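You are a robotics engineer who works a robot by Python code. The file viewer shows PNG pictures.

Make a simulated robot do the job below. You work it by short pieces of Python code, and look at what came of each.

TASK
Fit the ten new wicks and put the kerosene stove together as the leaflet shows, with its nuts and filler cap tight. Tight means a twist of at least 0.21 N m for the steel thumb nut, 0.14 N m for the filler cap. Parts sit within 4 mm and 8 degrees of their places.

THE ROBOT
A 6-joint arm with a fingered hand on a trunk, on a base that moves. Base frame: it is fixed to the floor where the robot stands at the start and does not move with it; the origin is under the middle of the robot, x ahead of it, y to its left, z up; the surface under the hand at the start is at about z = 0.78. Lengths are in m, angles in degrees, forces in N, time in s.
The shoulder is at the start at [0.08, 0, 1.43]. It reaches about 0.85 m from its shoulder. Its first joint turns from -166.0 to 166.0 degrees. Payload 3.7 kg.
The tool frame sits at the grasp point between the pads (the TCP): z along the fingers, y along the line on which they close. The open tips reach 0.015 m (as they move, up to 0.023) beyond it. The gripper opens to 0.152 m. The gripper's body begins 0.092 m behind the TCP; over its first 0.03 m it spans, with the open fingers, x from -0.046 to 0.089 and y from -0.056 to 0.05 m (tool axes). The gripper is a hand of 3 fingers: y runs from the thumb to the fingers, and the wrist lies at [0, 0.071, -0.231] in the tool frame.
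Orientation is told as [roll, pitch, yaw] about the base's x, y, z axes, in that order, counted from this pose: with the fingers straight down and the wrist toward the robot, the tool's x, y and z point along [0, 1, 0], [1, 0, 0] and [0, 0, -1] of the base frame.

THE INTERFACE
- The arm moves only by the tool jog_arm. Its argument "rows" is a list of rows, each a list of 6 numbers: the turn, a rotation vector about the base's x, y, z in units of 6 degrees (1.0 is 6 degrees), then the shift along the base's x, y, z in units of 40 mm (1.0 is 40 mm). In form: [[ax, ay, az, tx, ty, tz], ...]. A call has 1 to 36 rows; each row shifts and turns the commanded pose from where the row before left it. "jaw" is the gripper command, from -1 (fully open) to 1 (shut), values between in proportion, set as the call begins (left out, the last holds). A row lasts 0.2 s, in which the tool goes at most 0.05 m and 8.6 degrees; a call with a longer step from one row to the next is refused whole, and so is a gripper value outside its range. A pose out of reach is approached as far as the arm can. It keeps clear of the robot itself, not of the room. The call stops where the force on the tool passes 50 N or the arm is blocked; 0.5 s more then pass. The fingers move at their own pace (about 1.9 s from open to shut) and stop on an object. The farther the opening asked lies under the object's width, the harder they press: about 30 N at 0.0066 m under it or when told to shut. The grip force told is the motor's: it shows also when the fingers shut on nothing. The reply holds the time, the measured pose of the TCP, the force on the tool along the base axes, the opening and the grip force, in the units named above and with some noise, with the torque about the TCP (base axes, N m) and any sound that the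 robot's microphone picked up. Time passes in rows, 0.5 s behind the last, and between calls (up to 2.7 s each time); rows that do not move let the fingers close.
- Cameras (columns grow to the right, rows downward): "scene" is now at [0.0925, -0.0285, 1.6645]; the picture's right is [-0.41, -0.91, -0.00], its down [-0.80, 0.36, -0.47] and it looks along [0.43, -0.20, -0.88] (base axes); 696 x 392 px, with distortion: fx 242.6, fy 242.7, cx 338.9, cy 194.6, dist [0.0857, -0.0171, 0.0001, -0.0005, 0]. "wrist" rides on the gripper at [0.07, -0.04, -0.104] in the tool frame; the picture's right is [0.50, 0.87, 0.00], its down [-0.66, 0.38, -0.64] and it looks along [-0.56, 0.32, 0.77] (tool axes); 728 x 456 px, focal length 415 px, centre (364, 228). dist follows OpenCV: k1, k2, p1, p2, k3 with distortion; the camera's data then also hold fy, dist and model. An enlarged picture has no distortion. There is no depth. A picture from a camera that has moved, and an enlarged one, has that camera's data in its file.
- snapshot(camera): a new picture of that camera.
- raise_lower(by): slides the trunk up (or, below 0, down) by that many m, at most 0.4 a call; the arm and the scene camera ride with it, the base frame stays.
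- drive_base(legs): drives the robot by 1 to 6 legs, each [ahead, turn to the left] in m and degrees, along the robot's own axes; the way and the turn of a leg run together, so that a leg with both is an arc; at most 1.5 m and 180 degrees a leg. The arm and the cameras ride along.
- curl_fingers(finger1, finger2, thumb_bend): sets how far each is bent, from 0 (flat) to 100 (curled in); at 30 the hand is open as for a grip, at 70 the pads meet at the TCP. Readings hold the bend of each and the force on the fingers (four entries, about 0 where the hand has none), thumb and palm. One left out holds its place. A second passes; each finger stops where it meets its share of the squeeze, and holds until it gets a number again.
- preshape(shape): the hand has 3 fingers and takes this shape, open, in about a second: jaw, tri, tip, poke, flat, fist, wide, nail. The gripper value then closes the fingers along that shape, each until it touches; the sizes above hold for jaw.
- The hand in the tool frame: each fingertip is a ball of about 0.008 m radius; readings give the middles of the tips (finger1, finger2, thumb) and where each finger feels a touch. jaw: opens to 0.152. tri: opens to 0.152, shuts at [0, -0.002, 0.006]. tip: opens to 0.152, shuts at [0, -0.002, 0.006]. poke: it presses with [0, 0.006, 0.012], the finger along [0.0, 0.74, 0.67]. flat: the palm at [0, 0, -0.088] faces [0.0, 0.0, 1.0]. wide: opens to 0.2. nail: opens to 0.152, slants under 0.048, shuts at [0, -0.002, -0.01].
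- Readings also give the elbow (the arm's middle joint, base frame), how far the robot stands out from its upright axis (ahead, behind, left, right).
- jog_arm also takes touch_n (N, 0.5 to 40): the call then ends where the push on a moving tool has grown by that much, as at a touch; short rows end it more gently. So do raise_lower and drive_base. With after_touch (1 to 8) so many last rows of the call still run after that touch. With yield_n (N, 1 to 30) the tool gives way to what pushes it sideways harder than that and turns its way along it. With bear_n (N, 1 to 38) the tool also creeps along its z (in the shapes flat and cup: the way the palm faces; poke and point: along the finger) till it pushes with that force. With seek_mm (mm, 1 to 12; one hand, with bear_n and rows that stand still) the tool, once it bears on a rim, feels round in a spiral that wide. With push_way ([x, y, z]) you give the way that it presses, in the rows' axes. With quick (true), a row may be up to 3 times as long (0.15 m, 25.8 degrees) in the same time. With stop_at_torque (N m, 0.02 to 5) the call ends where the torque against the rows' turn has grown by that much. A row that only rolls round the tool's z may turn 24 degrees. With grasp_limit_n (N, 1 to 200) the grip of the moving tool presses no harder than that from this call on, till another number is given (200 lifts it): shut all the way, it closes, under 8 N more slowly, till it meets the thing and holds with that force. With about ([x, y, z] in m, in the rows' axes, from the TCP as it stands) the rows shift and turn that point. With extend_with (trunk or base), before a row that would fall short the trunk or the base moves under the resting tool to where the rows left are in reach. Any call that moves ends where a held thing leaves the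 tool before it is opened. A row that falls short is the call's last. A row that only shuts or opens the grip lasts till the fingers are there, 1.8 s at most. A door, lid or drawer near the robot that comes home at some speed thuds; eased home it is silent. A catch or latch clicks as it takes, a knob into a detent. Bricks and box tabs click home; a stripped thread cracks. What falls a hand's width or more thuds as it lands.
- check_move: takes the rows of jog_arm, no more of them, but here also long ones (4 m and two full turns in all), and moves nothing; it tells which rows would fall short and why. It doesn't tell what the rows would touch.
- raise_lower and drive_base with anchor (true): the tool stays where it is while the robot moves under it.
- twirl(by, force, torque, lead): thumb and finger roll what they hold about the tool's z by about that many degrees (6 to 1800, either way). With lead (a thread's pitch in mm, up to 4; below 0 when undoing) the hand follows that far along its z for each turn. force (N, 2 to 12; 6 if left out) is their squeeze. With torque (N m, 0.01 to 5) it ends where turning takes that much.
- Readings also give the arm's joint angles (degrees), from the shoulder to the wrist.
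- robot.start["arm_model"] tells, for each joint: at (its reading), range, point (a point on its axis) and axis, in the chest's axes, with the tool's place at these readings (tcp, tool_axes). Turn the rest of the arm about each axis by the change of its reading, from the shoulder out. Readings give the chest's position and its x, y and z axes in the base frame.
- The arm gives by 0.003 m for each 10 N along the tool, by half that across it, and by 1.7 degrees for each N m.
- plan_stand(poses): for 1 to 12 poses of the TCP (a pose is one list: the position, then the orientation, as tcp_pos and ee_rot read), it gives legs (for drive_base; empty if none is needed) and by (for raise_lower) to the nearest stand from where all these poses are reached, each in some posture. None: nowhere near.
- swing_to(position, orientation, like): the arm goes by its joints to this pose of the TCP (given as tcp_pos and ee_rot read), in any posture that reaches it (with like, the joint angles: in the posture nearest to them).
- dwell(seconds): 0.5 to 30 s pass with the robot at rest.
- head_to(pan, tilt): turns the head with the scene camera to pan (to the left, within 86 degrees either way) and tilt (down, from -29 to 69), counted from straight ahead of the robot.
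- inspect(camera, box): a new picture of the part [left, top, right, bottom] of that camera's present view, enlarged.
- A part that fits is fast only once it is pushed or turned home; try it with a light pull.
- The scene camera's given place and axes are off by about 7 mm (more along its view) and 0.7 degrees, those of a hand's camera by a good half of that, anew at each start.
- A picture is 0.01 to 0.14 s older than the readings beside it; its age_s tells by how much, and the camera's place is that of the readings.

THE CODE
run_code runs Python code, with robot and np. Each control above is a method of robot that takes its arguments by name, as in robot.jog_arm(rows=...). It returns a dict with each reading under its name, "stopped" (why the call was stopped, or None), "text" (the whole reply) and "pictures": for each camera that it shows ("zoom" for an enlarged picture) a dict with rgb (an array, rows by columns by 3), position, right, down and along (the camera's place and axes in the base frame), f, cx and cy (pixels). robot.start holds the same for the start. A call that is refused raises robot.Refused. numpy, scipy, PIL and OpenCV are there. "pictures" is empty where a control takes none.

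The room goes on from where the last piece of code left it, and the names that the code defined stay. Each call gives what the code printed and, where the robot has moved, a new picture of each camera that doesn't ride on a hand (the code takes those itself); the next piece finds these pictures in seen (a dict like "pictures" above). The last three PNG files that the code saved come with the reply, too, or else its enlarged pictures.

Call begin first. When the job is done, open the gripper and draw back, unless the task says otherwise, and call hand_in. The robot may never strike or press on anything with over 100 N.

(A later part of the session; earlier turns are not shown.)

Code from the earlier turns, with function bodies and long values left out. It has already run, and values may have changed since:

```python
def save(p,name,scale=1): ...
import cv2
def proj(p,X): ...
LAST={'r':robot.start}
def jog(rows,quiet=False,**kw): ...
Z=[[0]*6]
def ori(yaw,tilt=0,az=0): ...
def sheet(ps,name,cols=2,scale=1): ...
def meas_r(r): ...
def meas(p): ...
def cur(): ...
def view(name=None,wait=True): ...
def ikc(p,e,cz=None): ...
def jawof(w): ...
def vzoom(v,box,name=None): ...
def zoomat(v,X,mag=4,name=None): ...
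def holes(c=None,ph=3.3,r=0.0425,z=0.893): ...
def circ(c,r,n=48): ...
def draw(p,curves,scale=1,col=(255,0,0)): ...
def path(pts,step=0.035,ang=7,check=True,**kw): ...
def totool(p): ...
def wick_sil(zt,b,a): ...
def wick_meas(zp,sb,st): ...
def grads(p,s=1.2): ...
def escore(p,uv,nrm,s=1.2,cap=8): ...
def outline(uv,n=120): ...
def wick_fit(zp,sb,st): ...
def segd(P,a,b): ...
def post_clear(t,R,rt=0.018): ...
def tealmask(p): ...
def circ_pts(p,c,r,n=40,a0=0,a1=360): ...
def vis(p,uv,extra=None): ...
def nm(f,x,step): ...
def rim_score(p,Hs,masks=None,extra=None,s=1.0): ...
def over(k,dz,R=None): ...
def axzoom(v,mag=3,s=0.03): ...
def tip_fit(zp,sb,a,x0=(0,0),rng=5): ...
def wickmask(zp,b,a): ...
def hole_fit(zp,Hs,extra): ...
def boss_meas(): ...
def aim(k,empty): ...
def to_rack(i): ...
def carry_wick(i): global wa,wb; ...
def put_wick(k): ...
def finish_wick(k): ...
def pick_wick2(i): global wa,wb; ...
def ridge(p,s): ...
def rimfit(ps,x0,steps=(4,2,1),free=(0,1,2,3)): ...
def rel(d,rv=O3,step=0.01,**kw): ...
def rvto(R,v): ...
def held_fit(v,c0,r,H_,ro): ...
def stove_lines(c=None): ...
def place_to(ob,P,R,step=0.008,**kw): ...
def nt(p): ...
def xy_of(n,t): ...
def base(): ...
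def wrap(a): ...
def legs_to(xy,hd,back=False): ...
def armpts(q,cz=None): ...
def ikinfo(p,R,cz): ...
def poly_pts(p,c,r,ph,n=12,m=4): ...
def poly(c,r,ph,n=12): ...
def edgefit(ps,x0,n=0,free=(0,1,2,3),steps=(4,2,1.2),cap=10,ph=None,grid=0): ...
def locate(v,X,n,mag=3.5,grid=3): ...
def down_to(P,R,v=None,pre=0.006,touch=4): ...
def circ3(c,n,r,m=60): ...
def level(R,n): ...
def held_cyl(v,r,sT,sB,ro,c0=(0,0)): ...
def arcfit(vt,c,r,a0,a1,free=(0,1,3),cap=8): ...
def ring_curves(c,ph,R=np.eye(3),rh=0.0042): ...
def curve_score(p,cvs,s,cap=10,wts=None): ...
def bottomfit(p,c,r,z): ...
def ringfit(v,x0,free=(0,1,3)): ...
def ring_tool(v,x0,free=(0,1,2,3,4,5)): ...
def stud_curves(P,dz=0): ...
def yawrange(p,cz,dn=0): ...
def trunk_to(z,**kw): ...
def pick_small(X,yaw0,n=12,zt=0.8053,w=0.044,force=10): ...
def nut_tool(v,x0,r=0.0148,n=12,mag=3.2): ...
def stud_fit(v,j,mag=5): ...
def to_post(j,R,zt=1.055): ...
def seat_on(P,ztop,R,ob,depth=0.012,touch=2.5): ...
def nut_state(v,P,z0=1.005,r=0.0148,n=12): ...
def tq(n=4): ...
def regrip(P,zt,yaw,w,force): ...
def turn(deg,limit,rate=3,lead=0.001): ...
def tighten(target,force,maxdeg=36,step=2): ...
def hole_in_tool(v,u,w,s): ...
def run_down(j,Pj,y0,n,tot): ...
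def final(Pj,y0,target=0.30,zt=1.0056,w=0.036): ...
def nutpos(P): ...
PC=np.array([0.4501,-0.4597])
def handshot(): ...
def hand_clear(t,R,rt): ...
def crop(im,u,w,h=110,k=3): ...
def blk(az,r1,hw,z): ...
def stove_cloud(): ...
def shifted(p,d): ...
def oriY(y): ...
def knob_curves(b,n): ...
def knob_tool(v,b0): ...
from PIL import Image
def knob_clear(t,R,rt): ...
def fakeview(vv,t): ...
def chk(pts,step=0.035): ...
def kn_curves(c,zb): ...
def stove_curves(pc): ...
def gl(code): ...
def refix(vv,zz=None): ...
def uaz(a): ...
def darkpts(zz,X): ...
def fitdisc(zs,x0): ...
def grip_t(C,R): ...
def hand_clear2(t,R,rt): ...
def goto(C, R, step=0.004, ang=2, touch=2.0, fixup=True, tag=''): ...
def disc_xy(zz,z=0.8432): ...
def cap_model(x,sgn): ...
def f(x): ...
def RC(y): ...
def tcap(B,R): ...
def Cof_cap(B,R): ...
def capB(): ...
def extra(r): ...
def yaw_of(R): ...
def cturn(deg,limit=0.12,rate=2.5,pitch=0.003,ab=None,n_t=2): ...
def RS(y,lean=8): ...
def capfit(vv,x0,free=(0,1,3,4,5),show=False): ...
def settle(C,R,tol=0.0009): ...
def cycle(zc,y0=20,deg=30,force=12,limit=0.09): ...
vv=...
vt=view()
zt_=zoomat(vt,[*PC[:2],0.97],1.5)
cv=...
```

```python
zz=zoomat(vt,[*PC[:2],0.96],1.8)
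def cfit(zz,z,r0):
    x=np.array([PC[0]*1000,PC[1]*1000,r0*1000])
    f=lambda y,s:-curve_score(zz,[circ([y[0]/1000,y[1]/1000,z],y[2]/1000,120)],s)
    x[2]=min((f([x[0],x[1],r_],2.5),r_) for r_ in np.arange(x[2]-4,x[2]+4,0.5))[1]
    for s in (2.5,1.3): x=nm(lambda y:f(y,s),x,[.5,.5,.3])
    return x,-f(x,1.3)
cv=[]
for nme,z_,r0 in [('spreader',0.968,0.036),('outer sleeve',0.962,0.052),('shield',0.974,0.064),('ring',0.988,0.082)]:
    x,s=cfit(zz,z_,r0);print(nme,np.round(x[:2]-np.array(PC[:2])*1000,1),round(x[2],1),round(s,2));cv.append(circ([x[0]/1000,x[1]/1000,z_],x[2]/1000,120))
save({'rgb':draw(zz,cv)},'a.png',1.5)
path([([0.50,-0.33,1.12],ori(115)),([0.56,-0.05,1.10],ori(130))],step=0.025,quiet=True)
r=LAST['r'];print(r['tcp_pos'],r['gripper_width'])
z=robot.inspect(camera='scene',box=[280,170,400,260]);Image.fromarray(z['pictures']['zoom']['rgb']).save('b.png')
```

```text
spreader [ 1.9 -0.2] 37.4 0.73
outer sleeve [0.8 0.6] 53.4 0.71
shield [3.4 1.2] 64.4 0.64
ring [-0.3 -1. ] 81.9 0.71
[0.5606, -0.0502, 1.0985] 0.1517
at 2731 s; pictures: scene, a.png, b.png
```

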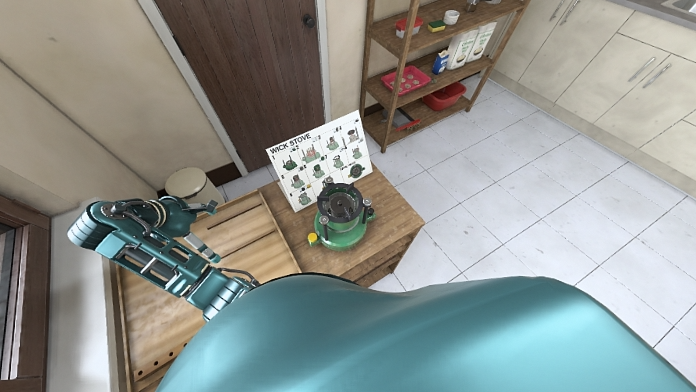

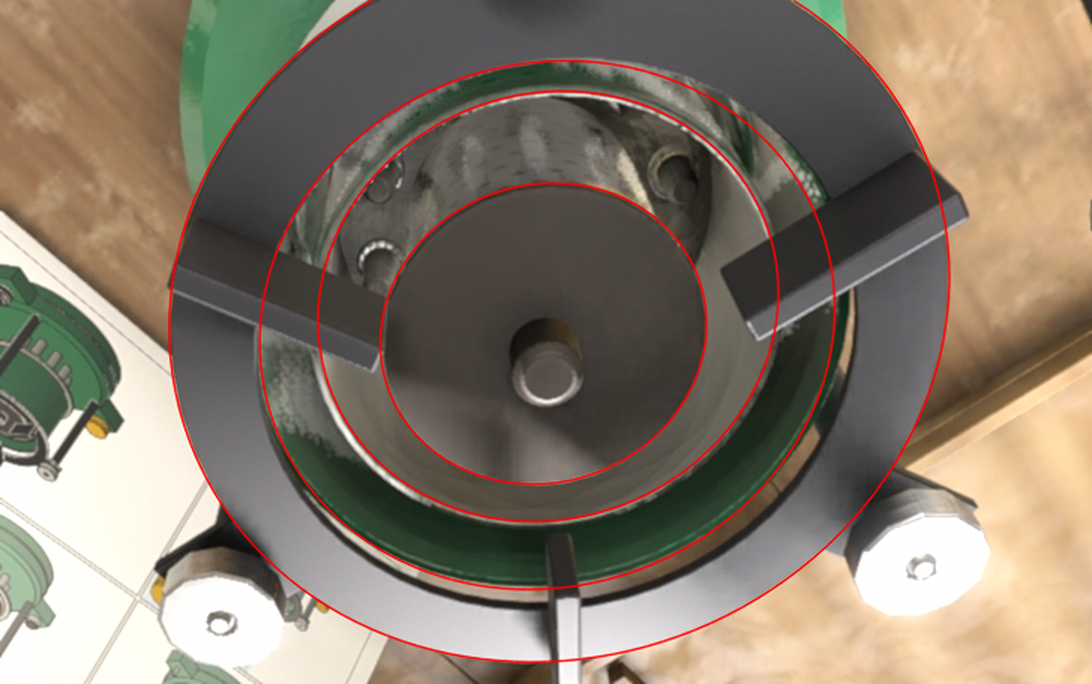

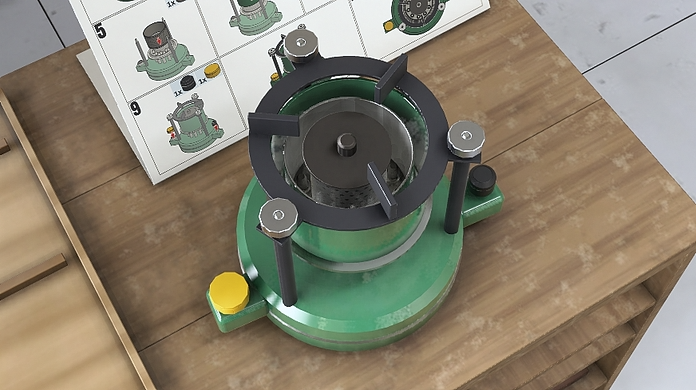

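```python
def unroll(zz,z,r0,r1,c=None):
    c=PC[:2] if c is None else c
    A=np.radians(np.arange(0,360,0.25));Rr=np.arange(r0,r1,0.00005)
    AA,RR=np.meshgrid(A,Rr);X=np.c_[c[0]+(RR*np.cos(AA)).ravel(),c[1]+(RR*np.sin(AA)).ravel(),np.full(AA.size,z)]
    uv=proj(zz,X)-0.5
    im=cv2.remap(zz['rgb'],uv[:,0].reshape(AA.shape).astype(np.float32),uv[:,1].reshape(AA.shape).astype(np.float32),cv2.INTER_CUBIC)
    im=np.clip(255*(im/255.)**0.7,0,255).astype(np.uint8)
    for r_ in np.arange(np.ceil(r0*200)/200,r1,0.005):
        y=int((r_-r0)/0.00005);im[y,::6]=(255,0,0);cv2.putText(im,f"{r_*1000:.0f}",(2,y-2),0,0.5,(255,255,0),1)
    for a in range(0,360,30): cv2.putText(im,str(a),(a*4+2,im.shape[0]-5),0,0.5,(0,255,255),1)
    return im
Image.fromarray(unroll(zz,0.974,0.049,0.076)).save('a.png')
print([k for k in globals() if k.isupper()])
```

```text
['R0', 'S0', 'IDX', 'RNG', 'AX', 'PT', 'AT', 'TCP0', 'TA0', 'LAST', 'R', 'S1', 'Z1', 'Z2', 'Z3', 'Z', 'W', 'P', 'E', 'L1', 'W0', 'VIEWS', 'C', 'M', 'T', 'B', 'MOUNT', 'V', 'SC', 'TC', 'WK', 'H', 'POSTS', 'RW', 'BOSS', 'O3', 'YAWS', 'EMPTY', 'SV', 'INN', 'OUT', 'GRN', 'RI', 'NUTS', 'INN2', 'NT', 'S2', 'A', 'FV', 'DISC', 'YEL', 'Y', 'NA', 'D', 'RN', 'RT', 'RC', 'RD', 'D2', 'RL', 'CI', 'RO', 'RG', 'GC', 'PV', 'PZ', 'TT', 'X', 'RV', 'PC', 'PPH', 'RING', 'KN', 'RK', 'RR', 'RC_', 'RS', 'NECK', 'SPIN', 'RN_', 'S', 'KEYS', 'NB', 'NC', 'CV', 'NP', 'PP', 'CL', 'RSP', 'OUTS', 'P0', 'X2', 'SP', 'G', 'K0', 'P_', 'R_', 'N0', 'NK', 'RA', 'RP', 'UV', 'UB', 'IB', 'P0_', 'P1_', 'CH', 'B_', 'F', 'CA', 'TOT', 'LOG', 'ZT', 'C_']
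at 2731 s; pictures: a.png
```

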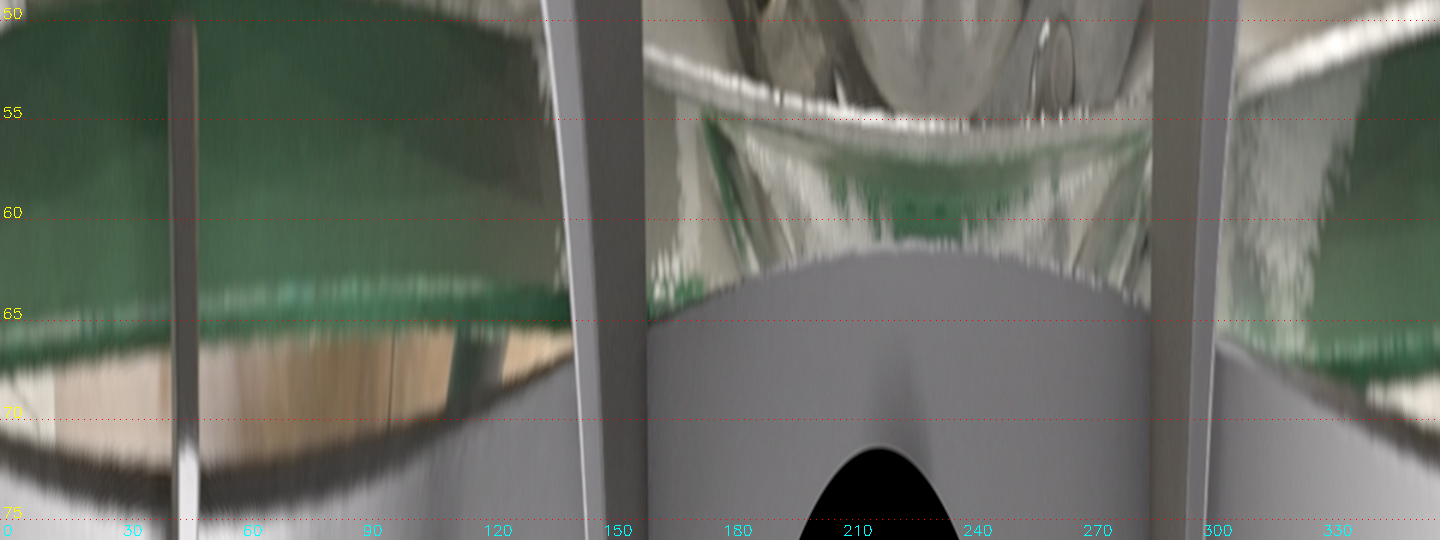

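Request:
hand_in()

```text
Handed in.
```

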